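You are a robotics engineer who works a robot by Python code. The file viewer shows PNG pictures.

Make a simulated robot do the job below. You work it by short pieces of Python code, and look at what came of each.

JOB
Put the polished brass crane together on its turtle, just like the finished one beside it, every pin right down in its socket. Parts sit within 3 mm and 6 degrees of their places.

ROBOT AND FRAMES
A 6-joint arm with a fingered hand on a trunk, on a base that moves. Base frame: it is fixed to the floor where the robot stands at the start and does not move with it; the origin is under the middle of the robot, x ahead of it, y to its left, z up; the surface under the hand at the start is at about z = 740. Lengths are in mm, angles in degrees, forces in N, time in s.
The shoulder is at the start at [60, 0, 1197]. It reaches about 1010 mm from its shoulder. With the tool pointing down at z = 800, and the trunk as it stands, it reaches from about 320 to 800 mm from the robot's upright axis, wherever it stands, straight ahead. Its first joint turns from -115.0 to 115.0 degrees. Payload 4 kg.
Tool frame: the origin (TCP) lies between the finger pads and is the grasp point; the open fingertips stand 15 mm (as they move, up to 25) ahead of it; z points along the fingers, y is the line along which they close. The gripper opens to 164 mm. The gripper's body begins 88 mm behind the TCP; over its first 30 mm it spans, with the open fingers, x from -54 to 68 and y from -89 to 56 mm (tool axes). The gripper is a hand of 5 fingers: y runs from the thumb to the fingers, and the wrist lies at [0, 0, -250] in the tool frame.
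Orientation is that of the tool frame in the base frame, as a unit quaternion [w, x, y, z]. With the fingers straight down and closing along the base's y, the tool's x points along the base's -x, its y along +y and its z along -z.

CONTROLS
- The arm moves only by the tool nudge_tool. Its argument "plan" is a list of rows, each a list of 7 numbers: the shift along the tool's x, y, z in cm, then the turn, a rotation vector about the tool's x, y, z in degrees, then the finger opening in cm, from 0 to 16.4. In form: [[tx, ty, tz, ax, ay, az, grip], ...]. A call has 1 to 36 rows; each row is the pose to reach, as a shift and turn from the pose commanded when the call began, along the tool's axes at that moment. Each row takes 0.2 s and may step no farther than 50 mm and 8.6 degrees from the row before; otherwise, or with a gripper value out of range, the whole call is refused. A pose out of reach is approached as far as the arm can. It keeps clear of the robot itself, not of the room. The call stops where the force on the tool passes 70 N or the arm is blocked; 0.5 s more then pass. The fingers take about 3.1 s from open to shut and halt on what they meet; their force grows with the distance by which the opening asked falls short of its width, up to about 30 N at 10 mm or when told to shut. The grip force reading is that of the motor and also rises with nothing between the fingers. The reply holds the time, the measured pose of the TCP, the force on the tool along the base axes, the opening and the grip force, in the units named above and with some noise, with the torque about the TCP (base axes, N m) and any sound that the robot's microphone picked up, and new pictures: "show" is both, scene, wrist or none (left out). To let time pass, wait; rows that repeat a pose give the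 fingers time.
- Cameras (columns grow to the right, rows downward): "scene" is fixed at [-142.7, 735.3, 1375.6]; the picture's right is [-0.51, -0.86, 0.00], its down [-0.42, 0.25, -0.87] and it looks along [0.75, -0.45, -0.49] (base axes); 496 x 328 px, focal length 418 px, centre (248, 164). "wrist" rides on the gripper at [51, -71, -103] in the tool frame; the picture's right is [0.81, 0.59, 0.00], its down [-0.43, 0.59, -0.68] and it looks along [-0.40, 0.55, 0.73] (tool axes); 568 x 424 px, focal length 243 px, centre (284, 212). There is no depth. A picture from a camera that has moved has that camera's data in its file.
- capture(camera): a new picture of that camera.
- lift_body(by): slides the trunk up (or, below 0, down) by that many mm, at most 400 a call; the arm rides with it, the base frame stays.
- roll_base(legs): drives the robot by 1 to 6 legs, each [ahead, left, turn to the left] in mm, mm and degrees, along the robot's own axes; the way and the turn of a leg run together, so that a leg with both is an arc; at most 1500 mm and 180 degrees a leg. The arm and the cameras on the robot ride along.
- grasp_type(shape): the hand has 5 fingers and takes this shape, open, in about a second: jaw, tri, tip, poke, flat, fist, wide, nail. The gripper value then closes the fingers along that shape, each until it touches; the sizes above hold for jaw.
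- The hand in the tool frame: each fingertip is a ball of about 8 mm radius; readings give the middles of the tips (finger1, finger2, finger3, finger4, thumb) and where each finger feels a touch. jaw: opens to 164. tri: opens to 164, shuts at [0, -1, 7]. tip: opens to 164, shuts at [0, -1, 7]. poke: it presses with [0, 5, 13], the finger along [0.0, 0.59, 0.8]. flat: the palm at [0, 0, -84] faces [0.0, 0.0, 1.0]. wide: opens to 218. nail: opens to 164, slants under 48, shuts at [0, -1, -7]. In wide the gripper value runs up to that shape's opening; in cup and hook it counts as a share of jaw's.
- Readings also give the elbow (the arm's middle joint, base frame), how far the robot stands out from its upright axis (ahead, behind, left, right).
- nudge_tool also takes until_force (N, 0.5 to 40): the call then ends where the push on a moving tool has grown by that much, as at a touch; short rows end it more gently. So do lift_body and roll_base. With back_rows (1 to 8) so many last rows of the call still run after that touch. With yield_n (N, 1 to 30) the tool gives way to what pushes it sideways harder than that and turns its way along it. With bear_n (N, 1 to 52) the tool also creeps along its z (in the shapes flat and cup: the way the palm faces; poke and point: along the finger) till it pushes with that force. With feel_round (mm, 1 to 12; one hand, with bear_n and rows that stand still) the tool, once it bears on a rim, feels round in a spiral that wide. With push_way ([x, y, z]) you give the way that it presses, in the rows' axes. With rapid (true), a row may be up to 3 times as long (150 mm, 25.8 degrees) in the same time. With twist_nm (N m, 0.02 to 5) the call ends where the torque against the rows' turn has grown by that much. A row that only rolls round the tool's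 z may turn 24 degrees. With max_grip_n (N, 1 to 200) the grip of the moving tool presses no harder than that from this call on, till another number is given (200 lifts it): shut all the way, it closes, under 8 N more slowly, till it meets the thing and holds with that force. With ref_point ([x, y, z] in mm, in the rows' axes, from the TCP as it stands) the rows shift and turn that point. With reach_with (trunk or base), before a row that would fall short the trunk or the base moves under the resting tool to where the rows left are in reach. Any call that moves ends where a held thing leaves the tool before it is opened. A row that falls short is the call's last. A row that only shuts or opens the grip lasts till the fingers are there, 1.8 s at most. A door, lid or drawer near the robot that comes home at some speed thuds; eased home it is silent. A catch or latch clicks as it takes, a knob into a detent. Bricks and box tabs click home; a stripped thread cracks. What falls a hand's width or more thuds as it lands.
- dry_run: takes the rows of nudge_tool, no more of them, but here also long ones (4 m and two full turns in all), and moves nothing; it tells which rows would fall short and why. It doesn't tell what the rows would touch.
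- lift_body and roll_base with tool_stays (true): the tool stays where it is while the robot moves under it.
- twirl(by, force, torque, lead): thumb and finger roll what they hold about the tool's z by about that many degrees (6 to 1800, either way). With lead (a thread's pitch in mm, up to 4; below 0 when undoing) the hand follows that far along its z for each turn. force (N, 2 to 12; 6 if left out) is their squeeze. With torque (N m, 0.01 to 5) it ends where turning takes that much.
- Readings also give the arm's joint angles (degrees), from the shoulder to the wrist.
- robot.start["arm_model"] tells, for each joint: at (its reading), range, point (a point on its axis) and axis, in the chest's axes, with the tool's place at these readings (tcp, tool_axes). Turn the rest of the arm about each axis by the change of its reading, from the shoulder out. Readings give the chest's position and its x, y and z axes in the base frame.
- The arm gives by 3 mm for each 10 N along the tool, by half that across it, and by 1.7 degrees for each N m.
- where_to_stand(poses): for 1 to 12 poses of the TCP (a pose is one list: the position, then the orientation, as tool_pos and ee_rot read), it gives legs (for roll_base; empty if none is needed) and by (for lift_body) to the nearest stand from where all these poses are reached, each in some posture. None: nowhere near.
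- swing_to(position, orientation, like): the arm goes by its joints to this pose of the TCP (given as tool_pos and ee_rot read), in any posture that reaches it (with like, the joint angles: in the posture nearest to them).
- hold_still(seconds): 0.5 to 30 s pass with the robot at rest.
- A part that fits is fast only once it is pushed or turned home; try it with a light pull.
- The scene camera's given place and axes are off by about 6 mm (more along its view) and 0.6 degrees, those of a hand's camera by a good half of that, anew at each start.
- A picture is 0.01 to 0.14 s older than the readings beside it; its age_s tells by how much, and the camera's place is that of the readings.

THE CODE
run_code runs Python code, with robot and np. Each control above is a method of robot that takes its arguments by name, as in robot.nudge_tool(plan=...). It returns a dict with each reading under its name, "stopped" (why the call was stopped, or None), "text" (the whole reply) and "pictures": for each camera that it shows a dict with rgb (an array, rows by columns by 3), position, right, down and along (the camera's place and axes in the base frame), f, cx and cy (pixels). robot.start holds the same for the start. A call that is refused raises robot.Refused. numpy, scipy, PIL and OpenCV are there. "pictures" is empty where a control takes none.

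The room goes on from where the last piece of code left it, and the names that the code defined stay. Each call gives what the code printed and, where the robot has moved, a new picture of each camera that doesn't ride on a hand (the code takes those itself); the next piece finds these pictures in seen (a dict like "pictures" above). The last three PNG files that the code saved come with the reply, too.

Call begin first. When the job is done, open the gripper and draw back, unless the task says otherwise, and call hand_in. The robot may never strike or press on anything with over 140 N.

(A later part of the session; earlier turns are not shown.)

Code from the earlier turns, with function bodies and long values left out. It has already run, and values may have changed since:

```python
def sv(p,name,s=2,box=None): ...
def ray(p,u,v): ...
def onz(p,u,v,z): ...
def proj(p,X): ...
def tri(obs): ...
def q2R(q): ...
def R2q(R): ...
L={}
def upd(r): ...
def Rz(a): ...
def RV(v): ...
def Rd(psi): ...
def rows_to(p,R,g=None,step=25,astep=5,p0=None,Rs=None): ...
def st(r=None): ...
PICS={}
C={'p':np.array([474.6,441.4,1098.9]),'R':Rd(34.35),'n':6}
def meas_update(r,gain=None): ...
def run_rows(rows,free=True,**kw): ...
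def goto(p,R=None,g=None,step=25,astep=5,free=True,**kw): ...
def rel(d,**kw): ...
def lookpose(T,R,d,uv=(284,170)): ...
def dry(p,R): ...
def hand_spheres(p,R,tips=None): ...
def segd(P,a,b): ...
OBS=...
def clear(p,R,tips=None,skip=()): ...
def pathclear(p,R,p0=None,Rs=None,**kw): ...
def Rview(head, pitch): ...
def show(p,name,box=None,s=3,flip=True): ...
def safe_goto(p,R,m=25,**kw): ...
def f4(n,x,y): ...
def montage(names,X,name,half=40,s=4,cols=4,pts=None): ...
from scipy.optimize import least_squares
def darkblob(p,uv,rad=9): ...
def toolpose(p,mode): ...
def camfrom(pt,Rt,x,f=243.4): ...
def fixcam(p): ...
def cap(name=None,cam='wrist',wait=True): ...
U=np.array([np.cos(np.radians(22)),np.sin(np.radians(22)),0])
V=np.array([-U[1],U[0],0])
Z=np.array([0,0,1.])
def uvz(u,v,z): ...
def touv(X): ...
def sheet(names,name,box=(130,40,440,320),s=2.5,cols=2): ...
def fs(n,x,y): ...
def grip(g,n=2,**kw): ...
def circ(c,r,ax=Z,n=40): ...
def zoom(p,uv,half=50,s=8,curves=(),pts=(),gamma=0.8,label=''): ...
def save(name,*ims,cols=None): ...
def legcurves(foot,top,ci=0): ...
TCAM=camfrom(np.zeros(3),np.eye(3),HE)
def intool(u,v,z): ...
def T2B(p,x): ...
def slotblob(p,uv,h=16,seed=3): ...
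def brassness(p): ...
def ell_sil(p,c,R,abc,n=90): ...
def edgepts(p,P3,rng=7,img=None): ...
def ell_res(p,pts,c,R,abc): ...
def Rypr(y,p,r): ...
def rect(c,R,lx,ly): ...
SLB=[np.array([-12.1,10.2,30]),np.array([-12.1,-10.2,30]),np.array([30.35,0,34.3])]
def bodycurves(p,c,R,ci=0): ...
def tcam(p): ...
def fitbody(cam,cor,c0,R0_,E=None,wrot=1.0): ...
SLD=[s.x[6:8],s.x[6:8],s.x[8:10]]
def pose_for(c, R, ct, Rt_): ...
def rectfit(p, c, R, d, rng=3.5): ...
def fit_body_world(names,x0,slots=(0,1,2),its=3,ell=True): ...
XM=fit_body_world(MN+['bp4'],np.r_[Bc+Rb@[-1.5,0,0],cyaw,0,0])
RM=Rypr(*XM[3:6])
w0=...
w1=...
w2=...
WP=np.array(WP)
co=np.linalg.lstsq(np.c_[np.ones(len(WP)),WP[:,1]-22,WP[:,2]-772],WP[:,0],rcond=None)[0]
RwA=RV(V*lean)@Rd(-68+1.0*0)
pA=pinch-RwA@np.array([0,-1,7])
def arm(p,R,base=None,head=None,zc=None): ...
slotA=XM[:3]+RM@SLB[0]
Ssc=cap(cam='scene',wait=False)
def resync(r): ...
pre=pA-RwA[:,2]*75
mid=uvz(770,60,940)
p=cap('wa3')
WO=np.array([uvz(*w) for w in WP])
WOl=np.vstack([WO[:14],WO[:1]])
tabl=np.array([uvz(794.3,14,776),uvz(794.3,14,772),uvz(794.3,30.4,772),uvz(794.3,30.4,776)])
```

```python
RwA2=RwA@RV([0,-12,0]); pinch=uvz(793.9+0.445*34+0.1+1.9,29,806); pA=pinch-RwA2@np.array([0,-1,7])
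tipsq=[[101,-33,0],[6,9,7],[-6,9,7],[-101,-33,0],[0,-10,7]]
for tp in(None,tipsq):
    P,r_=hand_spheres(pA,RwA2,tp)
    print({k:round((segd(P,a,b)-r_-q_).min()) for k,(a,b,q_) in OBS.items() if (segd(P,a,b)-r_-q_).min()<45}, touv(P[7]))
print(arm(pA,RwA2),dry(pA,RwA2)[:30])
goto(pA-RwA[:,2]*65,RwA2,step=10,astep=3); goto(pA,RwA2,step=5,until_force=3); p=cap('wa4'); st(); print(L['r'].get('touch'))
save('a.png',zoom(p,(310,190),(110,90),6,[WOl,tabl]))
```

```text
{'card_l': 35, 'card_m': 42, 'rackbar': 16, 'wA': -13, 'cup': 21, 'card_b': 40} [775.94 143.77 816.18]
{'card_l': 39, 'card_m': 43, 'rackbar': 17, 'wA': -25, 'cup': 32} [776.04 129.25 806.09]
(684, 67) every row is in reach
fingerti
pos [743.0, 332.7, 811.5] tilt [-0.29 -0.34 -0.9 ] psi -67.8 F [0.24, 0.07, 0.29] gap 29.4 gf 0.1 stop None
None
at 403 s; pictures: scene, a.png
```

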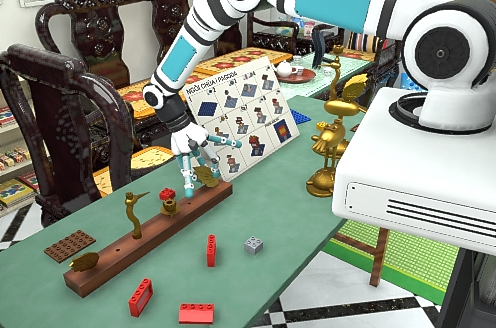

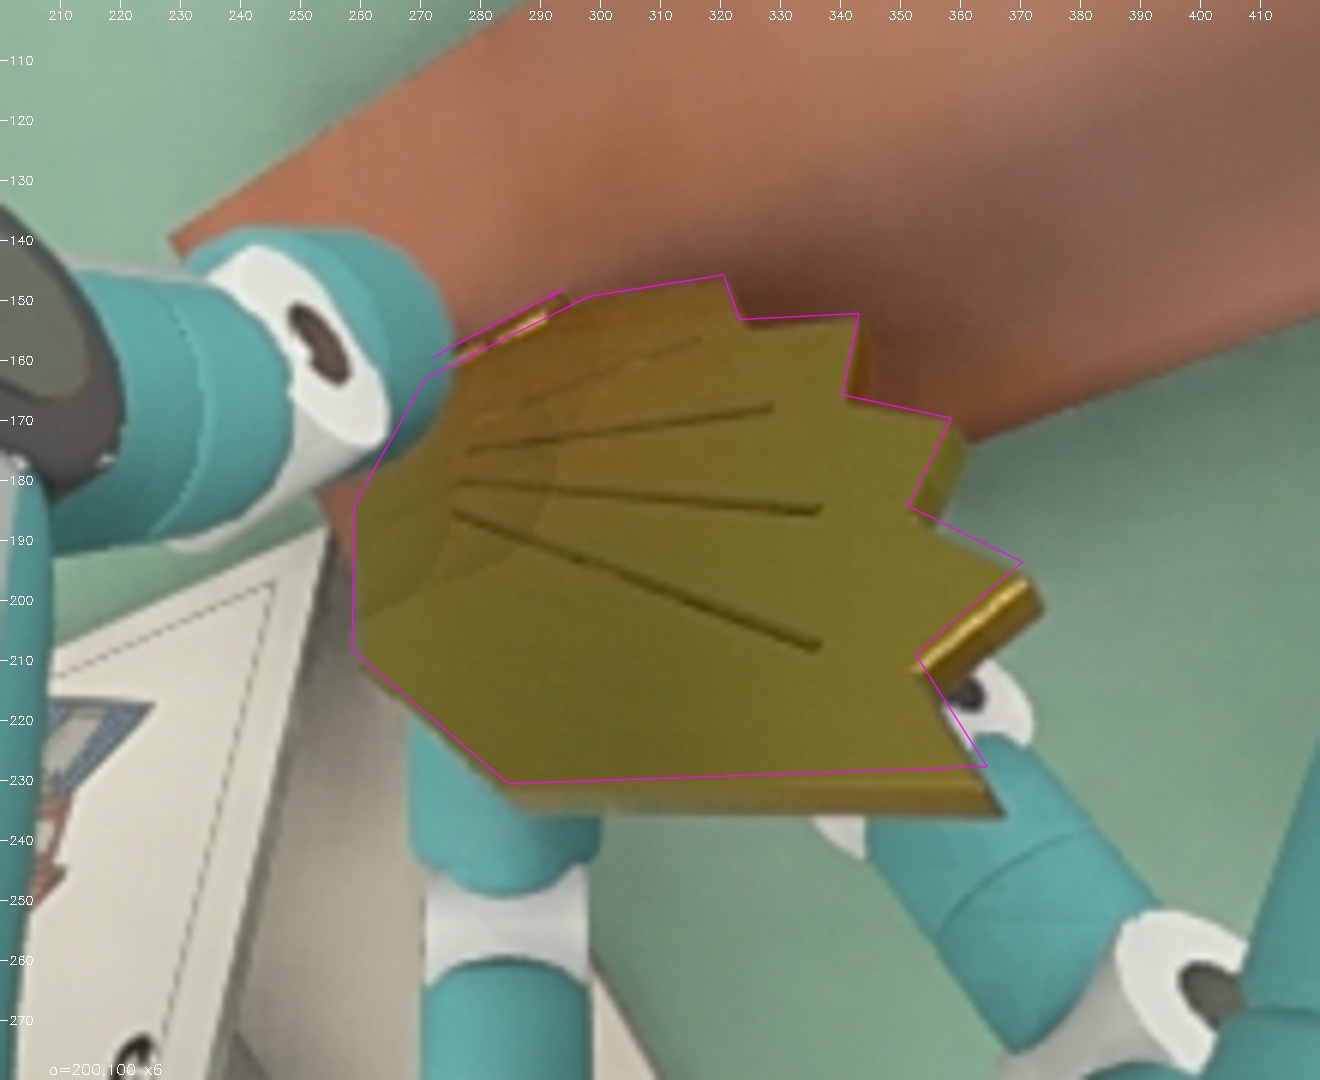

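```python
grip(1.1,2); r=grip(0.0,3,max_grip_n=12); p1=cap('wa5'); st(); print(L['r'].get('touch'),L['r']['fingertips'])
F=np.array(L['r']['mean force'])
if np.linalg.norm(F)<5:
    rel([0,0,8],step=2,until_force=4); st(); rel([0,0,24],step=4,until_force=4); p2=cap('wa6'); st(); print(L['r'].get('touch'))
    WT=(WO-p['pt'])@p['Rt']; tabT=(tabl-p['pt'])@p['Rt']; cv=[np.vstack([WT[:14],WT[:1]]),tabT]
    save('a.png',zoom(tcam(p1),(315,190),(65,65),6,cv),zoom(tcam(p2),(315,190),(65,65),6,cv))
    Ssc=cap(cam='scene',wait=False); save('b.png',zoom(Ssc,(207,170),(30,30),12))
```

```text
pos [743.1, 332.7, 811.4] tilt [-0.29 -0.34 -0.9 ] psi -67.8 F [-0.3, -0.08, -0.23] gap 10.8 gf 11.6 stop None
[None, [4.2, 4.3, 4.8], [-3.6, 4.0, 5.3], None, [0.4, -3.5, 3.7]] [[94.4, -30.4, 3.2], [6.9, 8.0, 4.9], [-6.3, 7.6, 4.4], [-88.6, -29.2, 4.9], [0.5, -8.3, 3.8]]
pos [744.5, 334.2, 819.8] tilt [-0.29 -0.34 -0.9 ] psi -67.8 F [-0.2, -0.1, -0.2] gap 10.7 gf 12.0 stop None
pos [744.2, 334.7, 842.7] tilt [-0.29 -0.34 -0.9 ] psi -67.8 F [0.07, 0.12, -0.82] gap 10.6 gf 11.5 stop None
[None, [4.6, 4.3, 4.9], [-2.4, 4.3, 5.1], None, [0.3, -1.5, 4.0]]
at 410 s; pictures: scene, a.png, b.png
```

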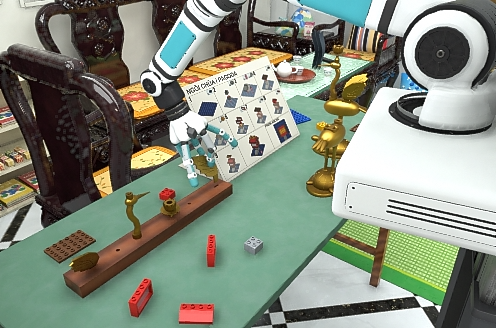

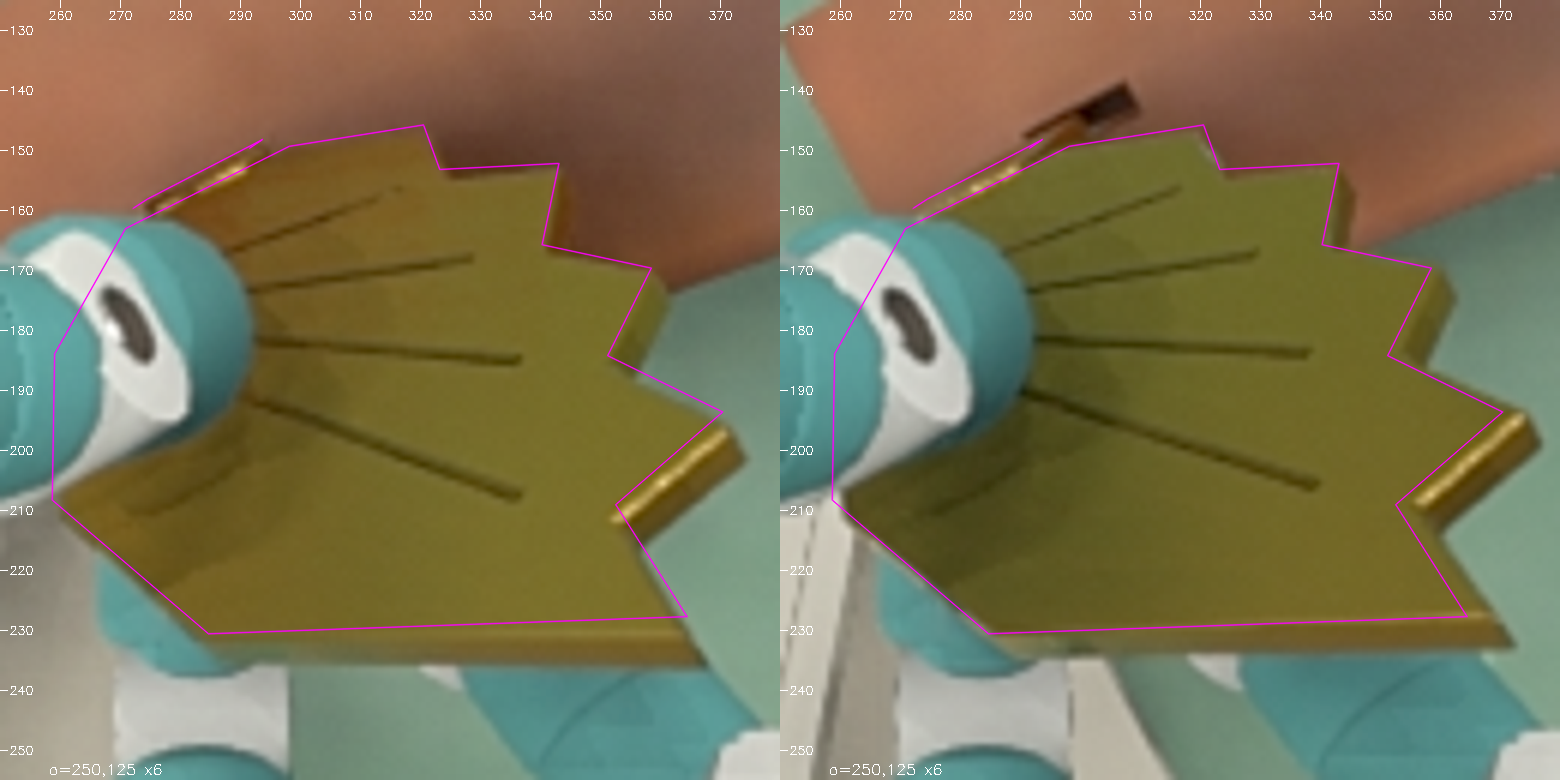

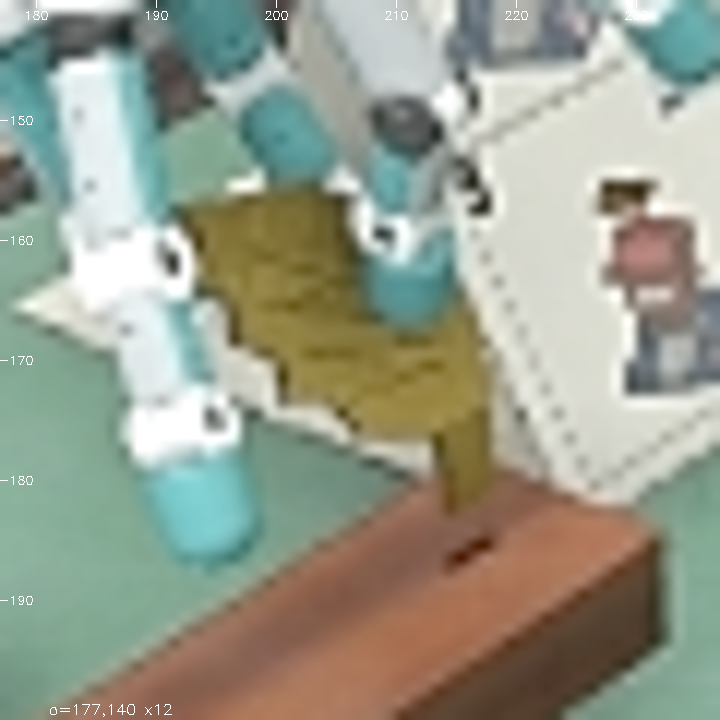

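```python
Ow=uvz(796.1,22.2,772); Rw=RV(V*1.5)@Rz(-68)       # wing frame in the rack: x forward, y left, z up along the tab
WM=(WO-Ow)@Rw
c4={2:(358,662),3:(507,785),4:(984,781),5:(912,668),6:(1027,577),7:(908,517),8:(950,424),9:(843,400),10:(859,317),11:(741,322),12:(722,278),13:(586,301),14:(467,452),15:(773,408),16:(456,483),17:(821,511),18:(452,512),19:(820,648)}
c4={k:np.array(v)/6+[200,100] for k,v in c4.items()}
def pnp(cam,M,obs,c0,R0_,wt=0.3,wr=0.3,piv=np.zeros(3)):
    ks=list(obs); uv=np.array([obs[k] for k in ks]); P=M[ks]
    def pose(x):
        R=R0_@RV(x[3:]); return c0+R0_@piv+x[:3]-R@piv,R
    def f(x):
        c,R=pose(x); return np.r_[(proj(cam,c+P@R.T)-uv).ravel(),x[:3]*wt,x[3:]*wr]
    s=least_squares(f,np.zeros(6),loss='soft_l1',f_scale=0.6); print('pnp',s.x,'rms',np.sqrt(np.mean(s.fun[:-6]**2))); return pose(s.x)
# joint refinement of the wing's plane and corners from all rack views
views_w=[(PICS['wa0'],dict(enumerate(w0))),(PICS['wa1'],dict(enumerate(w1))),(PICS['k0'],dict(enumerate(w2))),(PICS['wa4'],c4)]
def unpack(x):
    vz=x[3:43].reshape(-1,2); u=x[0]+x[1]*(vz[:,0]-22)+x[2]*(vz[:,1]-772); return np.outer(u,U)+np.outer(vz[:,0],V)+np.outer(vz[:,1],Z)
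def f(x):
    P=unpack(x); out=[]
    for i,(q,ob) in enumerate(views_w):
        dx=x[43+3*i:46+3*i]; ks=list(ob); out+=list((proj(q,P[ks]+dx)-np.array([ob[k] for k in ks])).ravel())+list(dx/0.6*0.4)
    return np.array(out)
s=least_squares(f,np.r_[co,WP[:,1:].ravel(),np.zeros(12)],loss='soft_l1',f_scale=0.5); print(s.x[:3],np.degrees(np.arctan(s.x[1:3])),s.x[43:].reshape(-1,3),np.sqrt(np.mean(s.fun**2)))
WO=unpack(s.x); WM=(WO-Ow)@Rw; print(WM[:14])
q=PICS['wa4']; cw0=q['Rt'].T@(Ow+s.x[52:55]-q['pt']); Rw0=q['Rt'].T@Rw
print('rack slot corner',touv(onz(PICS['wa6'],307.8,138.2,772)),touv(onz(PICS['wa6'],310.3,143,772)),touv(onz(PICS['wa6'],290,147.8,772)))
pw,Rww=pose_for(slotA+Z*45,RM,cw0,Rw0); print(pw,arm(pw,Rww),clear(pw-Z*45,Rww,skip=('mybody',)),clear(pw-Z*45,Rww))
goto(C['p']+Z*60-U*30,step=10); goto(uvz(700,30,1040),step=20); print(pathclear(pw+Z*25,Rww))
goto(pw+Z*25,Rww,step=20); goto(pw,Rww,step=8,until_force=3); p=cap('wa7'); st(); print(L['r']['joint angles'])
TAB=np.array([[8.2,-1.8,3],[8.2,-1.8,-18],[-8.2,-1.8,-18],[-8.2,-1.8,3],[-8.2,-1.8,-18],[-8.2,1.8,-18],[8.2,1.8,-18],[8.2,-1.8,-18]])
def wingcurves(c,R,M,ci=0,tab=TAB): return [(c+np.vstack([M[:14],M[:1]])@R.T,ci),(c+tab@R.T,2)]
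save('a.png',zoom(p,(310,175),(75,75),8,wingcurves(T2B(p,cw0),p['Rt']@Rw0,WM)+bodycurves(p,XM[:3],RM,1)))
```

```text
[793.87   0.02   0.45] [ 1.07 24.21] [[ 0.52 -0.29  0.38]
 [-0.55  0.32 -1.06]
 [-0.22 -0.05 -0.23]
 [ 0.24  0.03  0.65]] 0.3020925919988782
[[ 10.57  -0.47   4.61]
 [ 15.21   6.75  22.07]
 [  6.95  16.56  45.14]
 [-14.51  24.88  64.07]
 [-52.    29.45  73.33]
 [-47.69  25.33  63.67]
 [-55.51  23.42  58.77]
 [-47.55  19.66  50.13]
 [-51.05  16.59  42.64]
 [-42.23  13.34  35.26]
 [-43.7    9.61  26.29]
 [-32.15   6.92  20.38]
 [-29.27   3.12  11.42]
 [-11.95  -0.49   3.55]]
rack slot corner [794.52  30.46 772.  ] [798.61  30.6  772.  ] [794.72  13.4  772.  ]
[ 636.22   45.07 1009.23] (500, 55) ('legs', 49) ('mybody', 28)
('mybody', 92)
pos [638.6, 45.9, 1008.6] tilt [-0.27 -0.35 -0.9 ] psi -68.4 F [-0.32, -0.1, -0.96] gap 10.9 gf 12.6 stop None
[41.1, 31.8, 0.0, 109.5, -27.1, 56.0, -12.2]
at 420 s; pictures: scene, a.png
```

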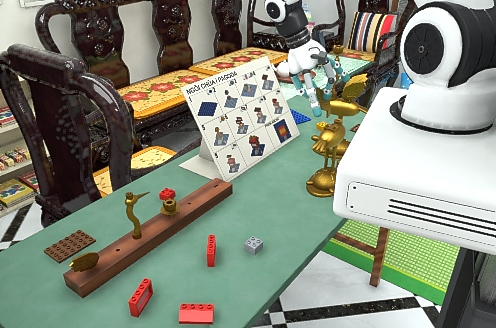

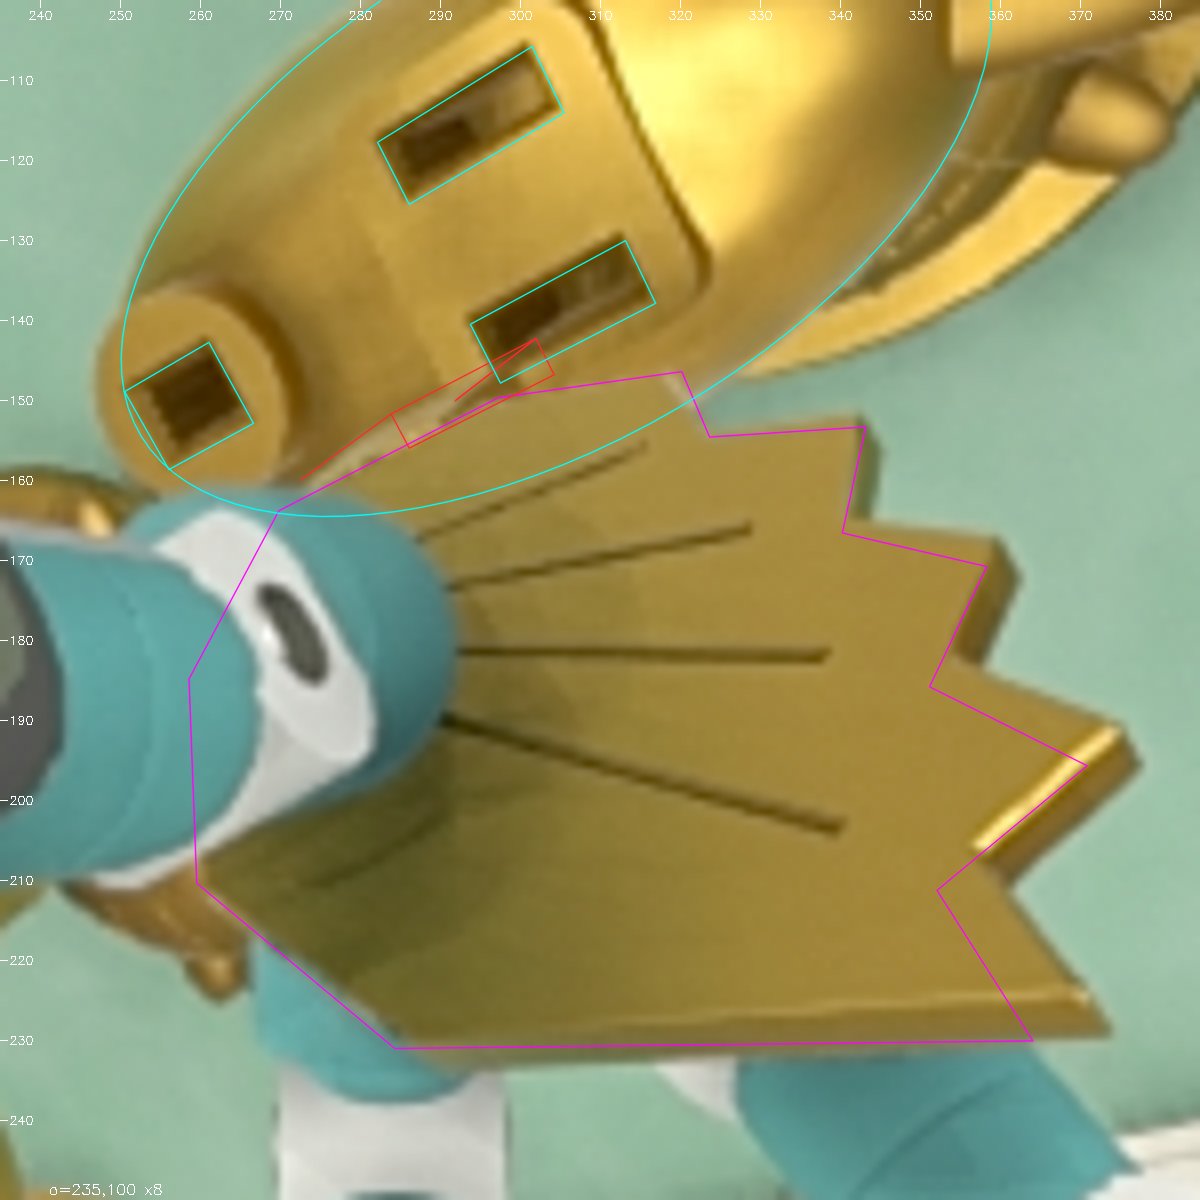

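```python
c7={3:(412,1032),4:(1087,991),5:(969,850),6:(1117,722),7:(950,652),8:(996,538),9:(853,518),10:(861,414),11:(699,428),12:(673,373),15:(752,529),17:(830,655),19:(843,827)}
c7={k:np.array(v)/8+[235,100] for k,v in c7.items()}
piv=Rw0.T@(np.array([0,0,5])-cw0); print(piv)
cw1,Rw1=pnp(TCAM,WM,c7,cw0,Rw0,wt=0.8,wr=0.1,piv=piv)
grip(0.0,3,max_grip_n=20); pa=cap('wa8'); st(); upd(robot.hold_still(seconds=4)); pb=cap('wa9'); print(L['r'].get('touch'),L['r']['fingertips'])
save('a.png',*[zoom(q,(318,180),(62,62),6,wingcurves(T2B(q,cw1),q['Rt']@Rw1,WM)) for q in(pa,pb)])
```

```text
[-7.48 15.15 34.94]
pnp [ 0.24 -0.64 -0.35  0.4  -3.24  0.24] rms 0.334109597054425
pos [638.5, 45.9, 1008.6] tilt [-0.27 -0.35 -0.9 ] psi -68.4 F [-0.38, -0.01, -1.12] gap 9.5 gf 20.7 stop None
[None, [4.2, 4.1, 4.1], [-3.8, 4.1, 3.4], None, [-0.6, -2.3, 3.5]] [[90.5, -31.1, 4.9], [6.6, 6.9, 4.8], [-6.1, 7.2, 3.6], [-88.6, -29.2, 4.9], [-0.2, -7.3, 3.7]]
at 426 s; pictures: scene, a.png
```

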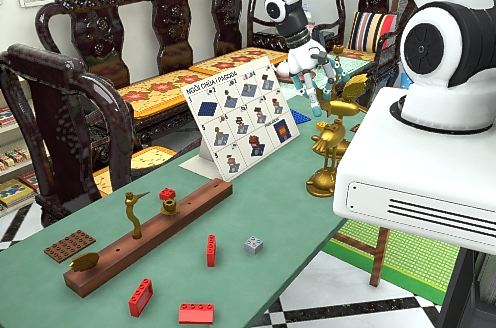

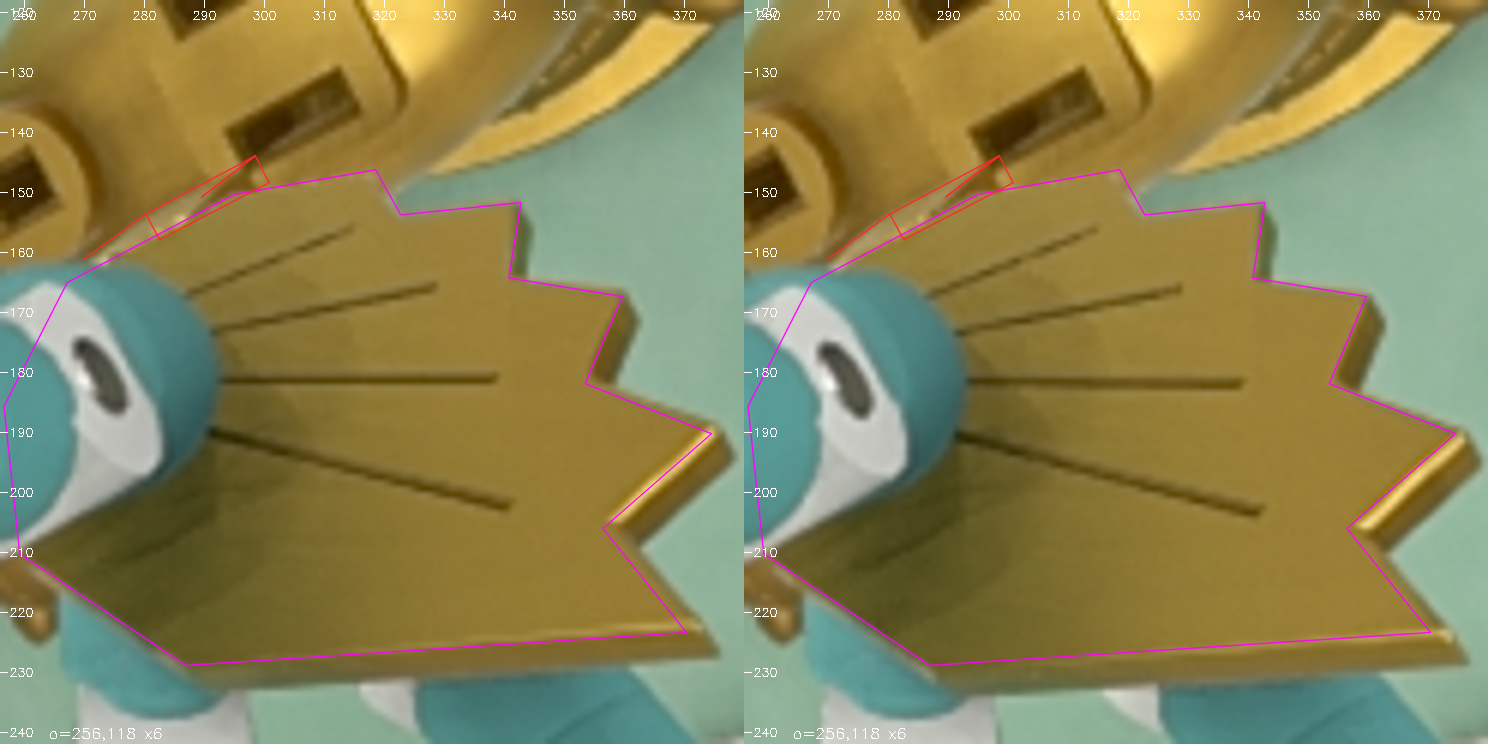

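```python
c9={3:(935,668),4:(1450,632),5:(1355,528),6:(1464,431),7:(1333,386),8:(1368,294),9:(1256,277),10:(1264,203),11:(1142,215),15:(1181,289),17:(1243,384),19:(1263,512)}
c9={k:(np.array(v)-[744,0])/6+[256,118] for k,v in c9.items()}
cw1,Rw1=pnp(TCAM,WM,c9,cw0,Rw0,wt=0.8,wr=0.1,piv=piv)
def body_shift(p,slots=(0,1,2),X=None):
    # horizontal shift of the body as seen in this one picture
    X=XM if X is None else X; R=Rypr(*X[3:6]); d=np.zeros(3)
    for it in range(2):
        O=[(j,k,q) for j in slots for k,q in rectfit(p,X[:3]+d+R@SLB[j],R,SLD[j],3 if it==0 else 2)]
        def res(x):
            out=[]
            for j,k,q in O:
                w=proj(p,rect(X[:3]+np.r_[x,0]+R@SLB[j],R,*SLD[j])[k:k+2]); t=w[1]-w[0]; out.append(((q-w[0])[0]*t[1]-(q-w[0])[1]*t[0])/np.linalg.norm(t))
            return np.array(out)
        s=least_squares(res,d[:2],loss='cauchy',f_scale=0.5); d=np.r_[s.x,0]
    print('body shift',d,'res',np.median(np.abs(s.fun)),len(O)); return d
d=body_shift(pb); off=C['p']-pb['pt']
pw,Rww=pose_for(slotA+d+RM[:,2]*25,RM,cw1,Rw1)
goto(pw+off,Rww,step=6,until_force=3,free=False); p=cap('wa10'); st(); d=body_shift(p,(1,))
save('a.png',zoom(p,(295,150),(35,30),16,[wingcurves(T2B(p,cw1),p['Rt']@Rw1,WM)[1]]+bodycurves(p,XM[:3]+d,RM,1)[1:]),)
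save('b.png',zoom(p,(310,175),(75,75),7,wingcurves(T2B(p,cw1),p['Rt']@Rw1,WM)[:1]))
```

```text
pnp [ 0.12 -0.6  -0.4  -0.41 -4.4   0.09] rms 0.34237079594405206
body shift [-0.54 -0.27  0.  ] res 0.12488122698198917 12
pos [635.1, 46.0, 990.4] tilt [-0.29 -0.28 -0.92] psi -66.5 F [-0.26, -0.14, -1.12] gap 10.3 gf 20.0 stop None
body shift [-0.25 -0.1   0.  ] res 0.0618336378967183 4
at 428 s; pictures: scene, a.png, b.png
```

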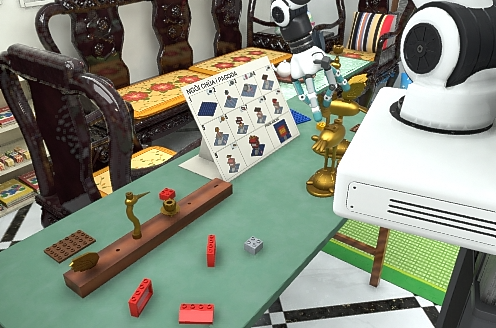

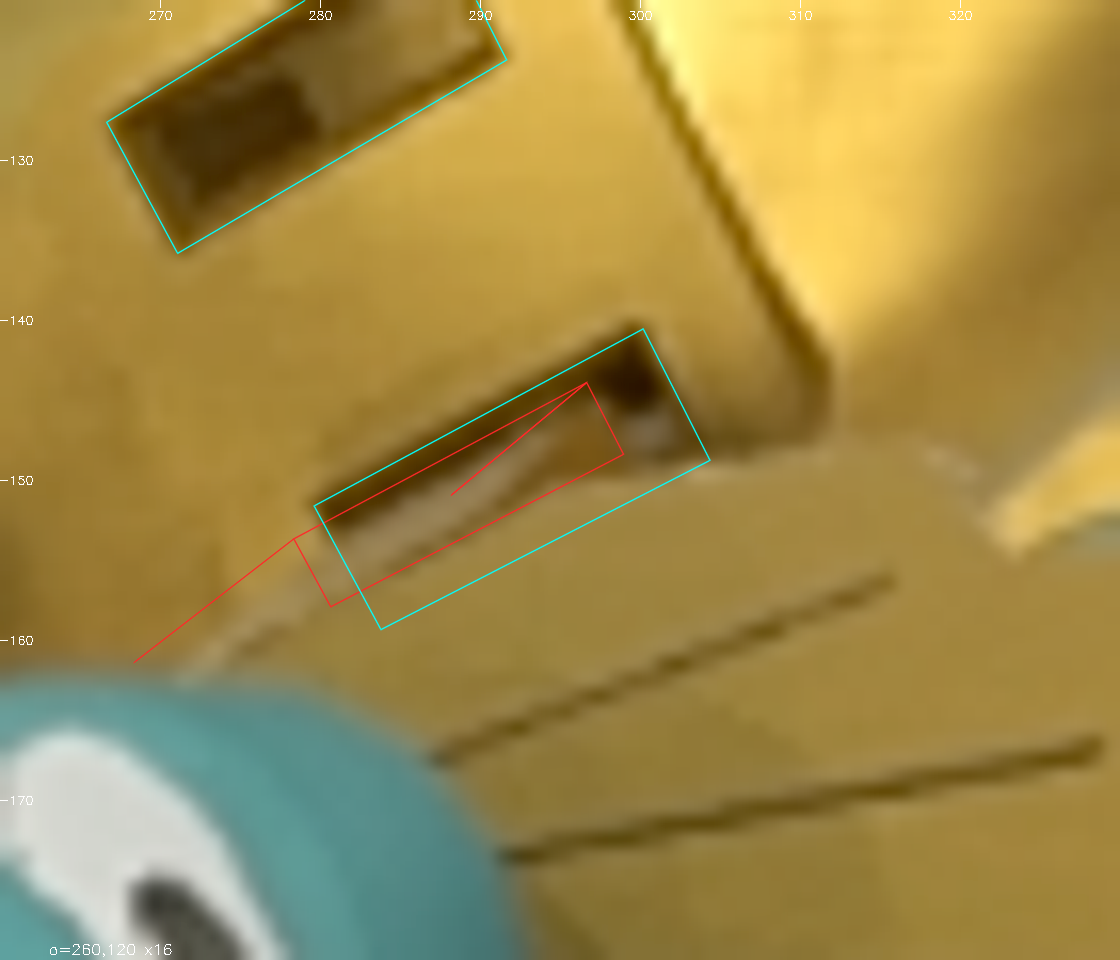

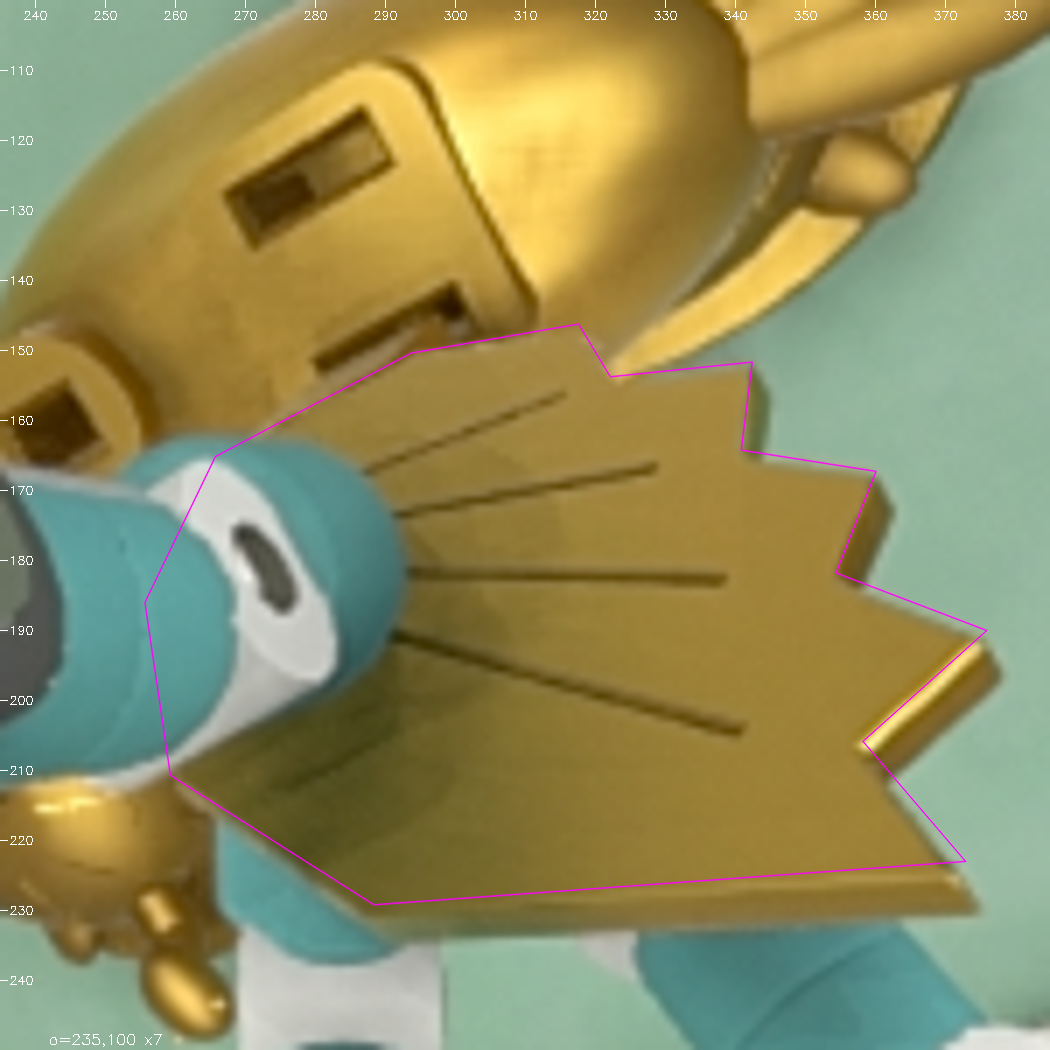

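```python
r=rel(-RM[:,2]*14-U*0.2,step=1.5,until_force=2,free=False); p=cap('wa11'); st(); print('root over slot',RM.T@(T2B(p,cw1)-slotA))
save('a.png',zoom(p,(305,170),(70,60),8,wingcurves(T2B(p,cw1),p['Rt']@Rw1,WM)[:1]+bodycurves(p,XM[:3],RM,1)[1:]))
```

```text
pos [635.9, 45.4, 975.9] tilt [-0.29 -0.27 -0.92] psi -66.5 F [-0.2, 0.14, -1.12] gap 10.2 gf 20.6 stop None
root over slot [-0.2  -1.45 11.86]
at 430 s; pictures: scene, a.png
```

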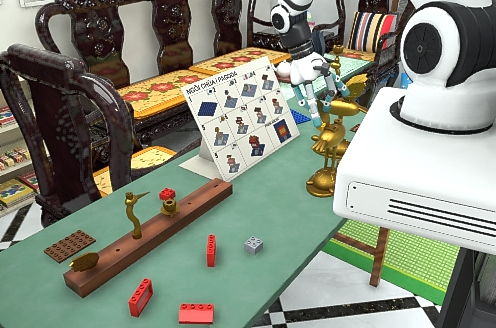

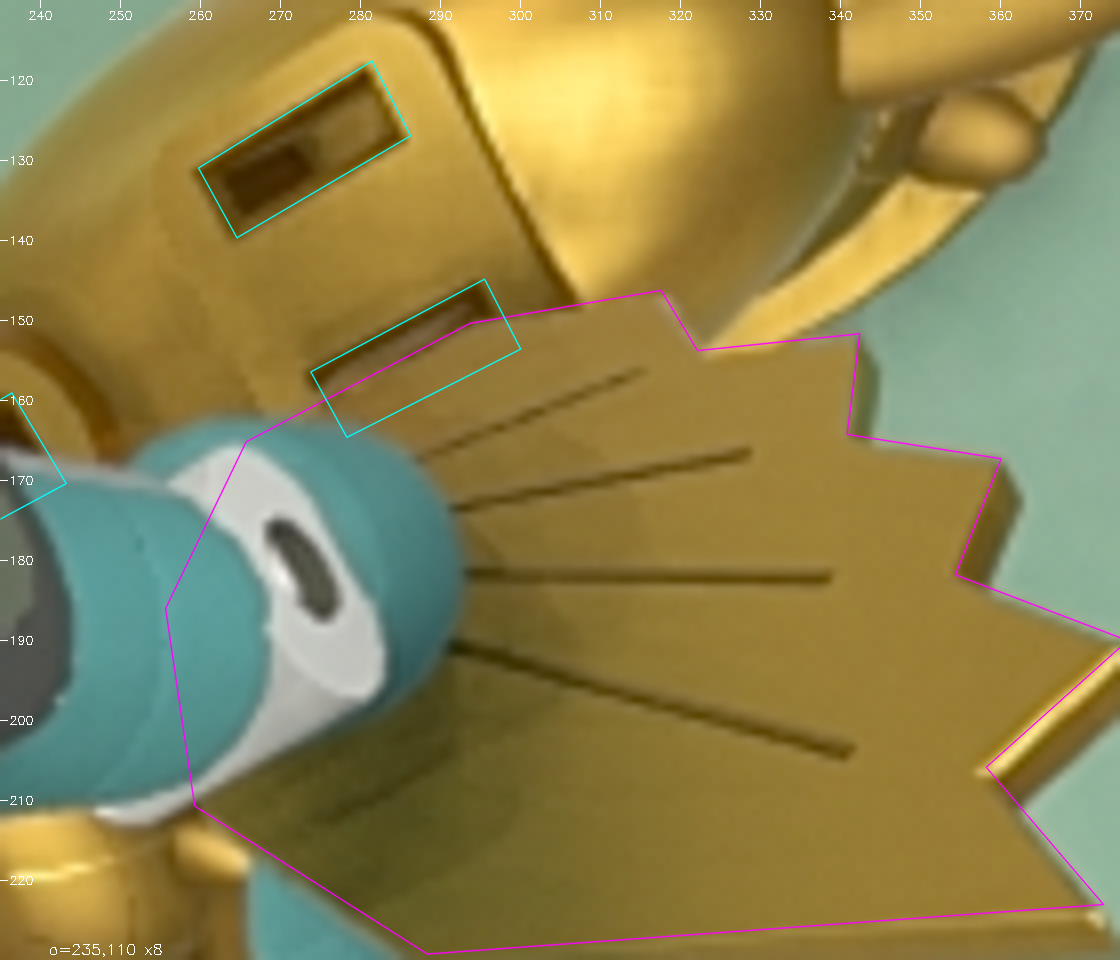

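```python
r=rel(-RM[:,2]*16+U*0.4,step=1.5,until_force=3.5,free=False); p=cap('wa12'); st(); print('root over slot',RM.T@(T2B(p,cw1)-slotA))
save('a.png',zoom(p,(305,170),(75,65),8,wingcurves(T2B(p,cw1),p['Rt']@Rw1,WM)[:1]+bodycurves(p,XM[:3],RM,1)[1:]))
```

```text
[resync] stopped in row 11: the force on the tool changed by as much as was asked; the commanded pose now lies on the row's line, as far along as the tool got [ 0.68 -0.29  3.53]
pos [636.1, 43.8, 962.4] tilt [-0.29 -0.27 -0.92] psi -66.5 F [-0.11, 0.43, 0.17] gap 10.3 gf 19.8 stop None
root over slot [ 0.68 -1.11 -0.98]
at 433 s; pictures: scene, a.png
```

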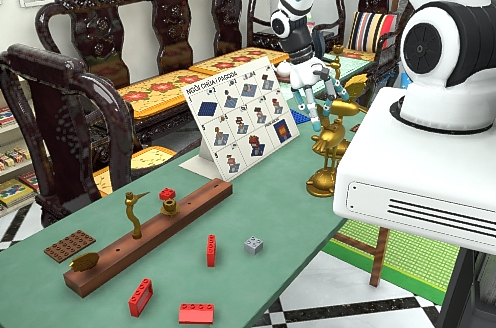

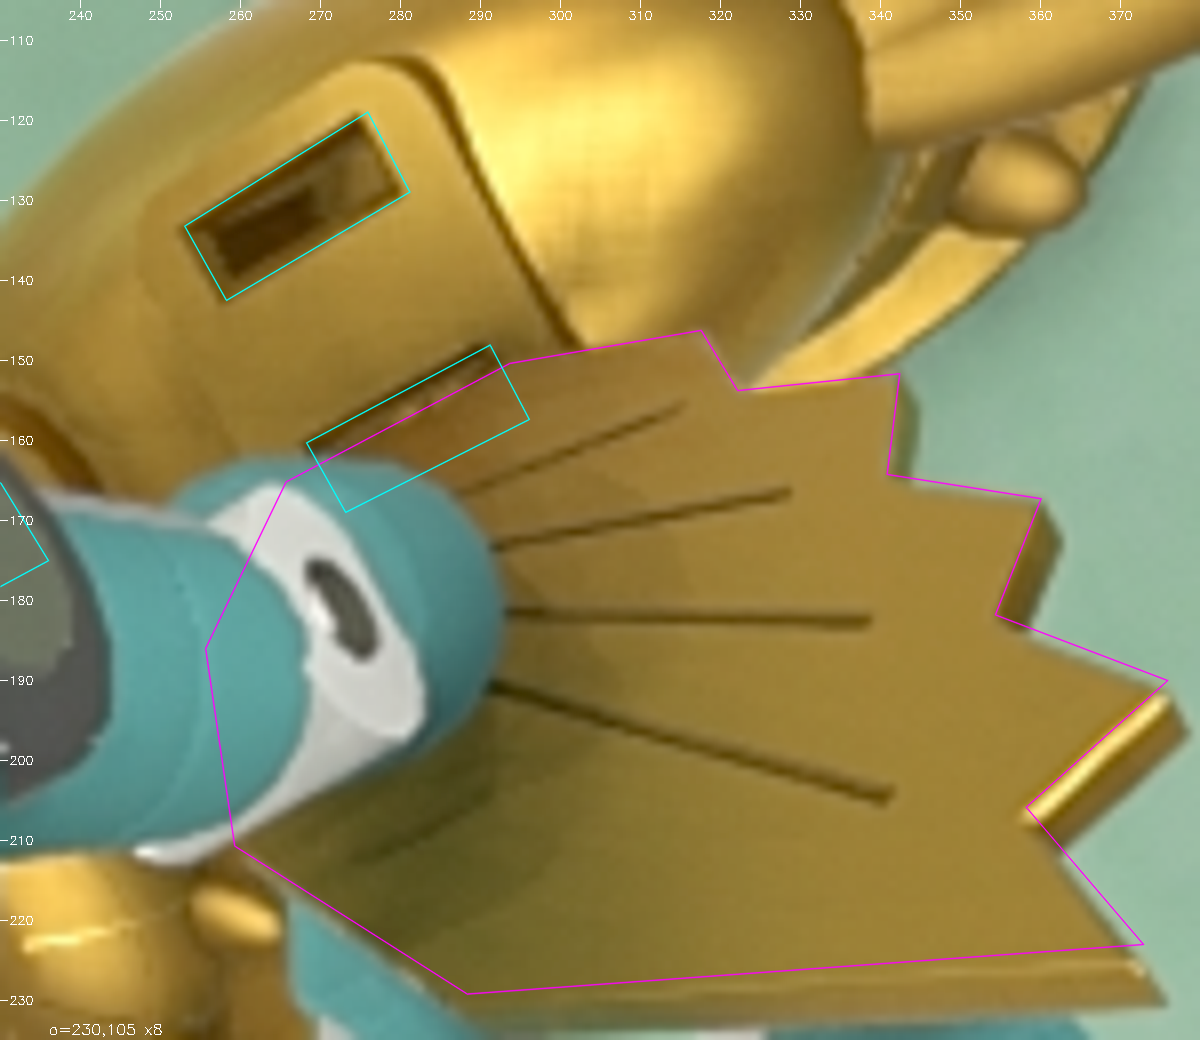

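```python
rel(-RM[:,2]*1.2,step=0.6,free=False); upd(robot.hold_still(seconds=0.5)); st()
rel(RM[:,2]*1.2,step=0.6,free=False); upd(robot.hold_still(seconds=0.5)); st()
grip(1.6,2); grip(3.0,2); p=cap('wa13'); st(); print(L['r'].get('touch'))
up=RV(V*24)@Z
rel(up*60,step=8,until_force=3); p2=cap('wa14'); st()
save('a.png',*[zoom(q,proj(q,slotA+RM@[-15,12,30]),(75,65),5,wingcurves(slotA,RM,WM)[:1]+bodycurves(q,XM[:3],RM,1)[1:]) for q in(p,p2)])
```

```text
pos [635.5, 44.5, 963.0] tilt [-0.29 -0.27 -0.92] psi -66.5 F [-0.24, -0.06, 1.82] gap 10.3 gf 20.2 stop None
pos [635.9, 45.2, 964.0] tilt [-0.29 -0.28 -0.92] psi -66.4 F [-0.11, -0.32, -1.81] gap 10.3 gf 19.9 stop None
pos [636.0, 45.3, 964.4] tilt [-0.29 -0.28 -0.92] psi -66.4 F [-0.26, 0.05, -0.18] gap 31.0 gf 0.1 stop None
None
pos [658.6, 54.4, 1017.3] tilt [-0.29 -0.28 -0.92] psi -66.4 F [0.29, -0.55, 0.58] gap 31.0 gf 0.0 stop None
at 442 s; pictures: scene, a.png
```

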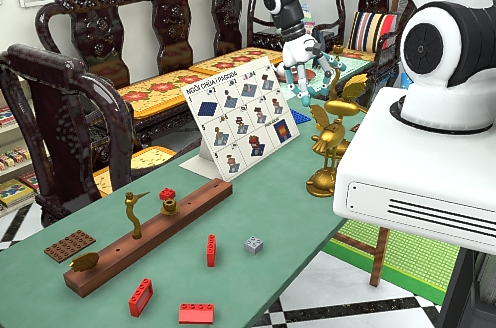

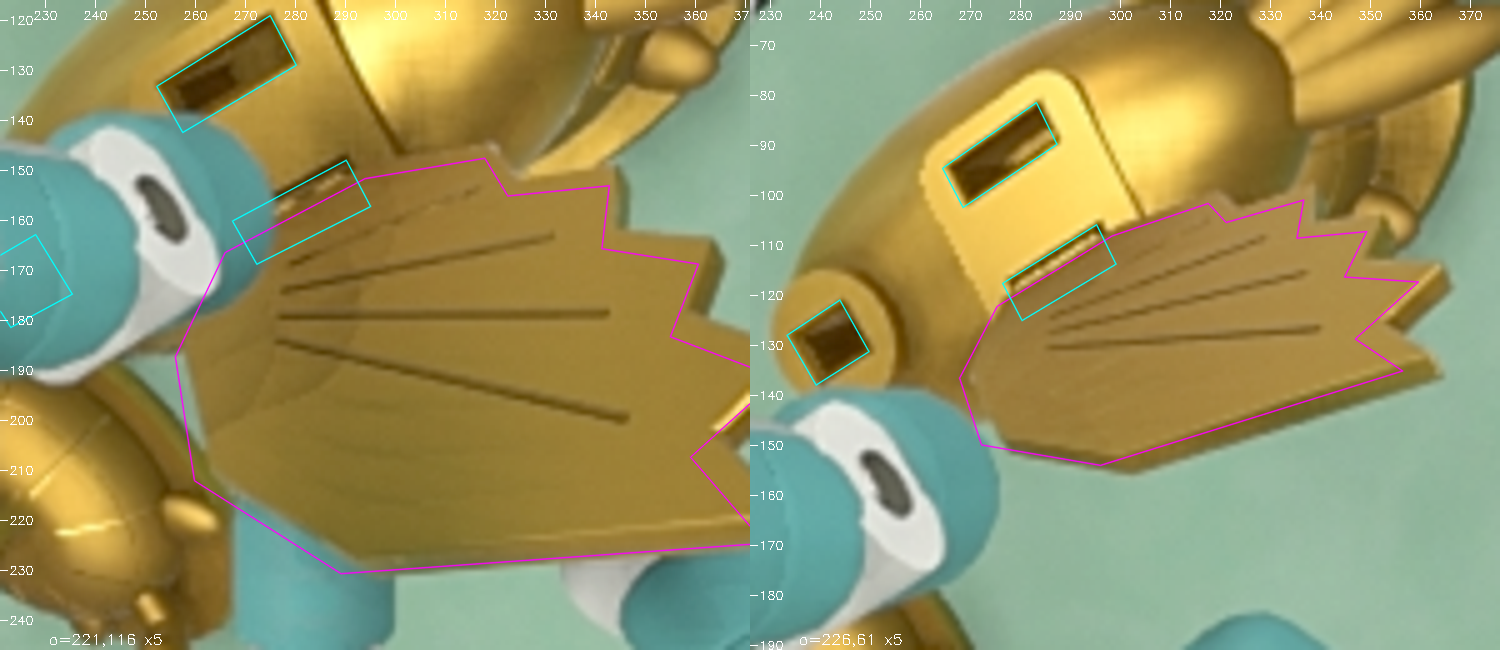

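```python
OBS['mywA']=(slotA+RM@[-5,8,22],slotA+RM@[-35,25,58],24); del OBS['wA']
rel([0,0,40],step=12); safe_goto(uvz(720,120,1030),Rd(-68),m=20)
resync(robot.roll_base(legs=[[-70,60,0]])); st(); print(L['r']['robot x, y, heading'],touv(np.array(L['r']['chest position'])))
grip(16.4,3)
for i,(head,pitch,T,d,uv) in enumerate([(22,20,uvz(782,440,805),220,(284,190)),(-30,10,uvz(782,440,805),230,(284,170)),(-100,0,uvz(782,440,805),240,(284,150))]):
    R=Rview(head,pitch); p=lookpose(T,R,d,uv)
    try:
        if i==0: safe_goto(p+Z*60,R,m=15)
        safe_goto(p,R,m=15); cap('wb%d'%i); print(i,p)
    except Exception as e: print(i,p,str(e)[:100])
WMB=WM*[1,-1,1]; OwB=uvz(796.1,421,772); RwB=RV(-V*1.5)@Rz(-68)
WB=[n for n in PICS if n.startswith('wb')]
save('a.png',*[zoom(PICS[n],proj(PICS[n],T),(55,58),7,wingcurves(OwB,RwB,WMB)[:1],label=n) for n in (WB+['lb0'])],cols=2)
```

```text
pos [530.8, 392.1, 1028.8] tilt [-0.   -0.01 -1.  ] psi -68.1 F [-0.3, -0.1, -0.3] gap 30.7 gf 0.1 stop None
[63.1, 169.5, 34.6] [ 123.39  132.96 1245.7 ]
0 [497.29 675.53 856.29]
1 [515.07 727.04 887.21]
2 [564.85 726.78 912.99]
at 464 s; pictures: scene, a.png
```

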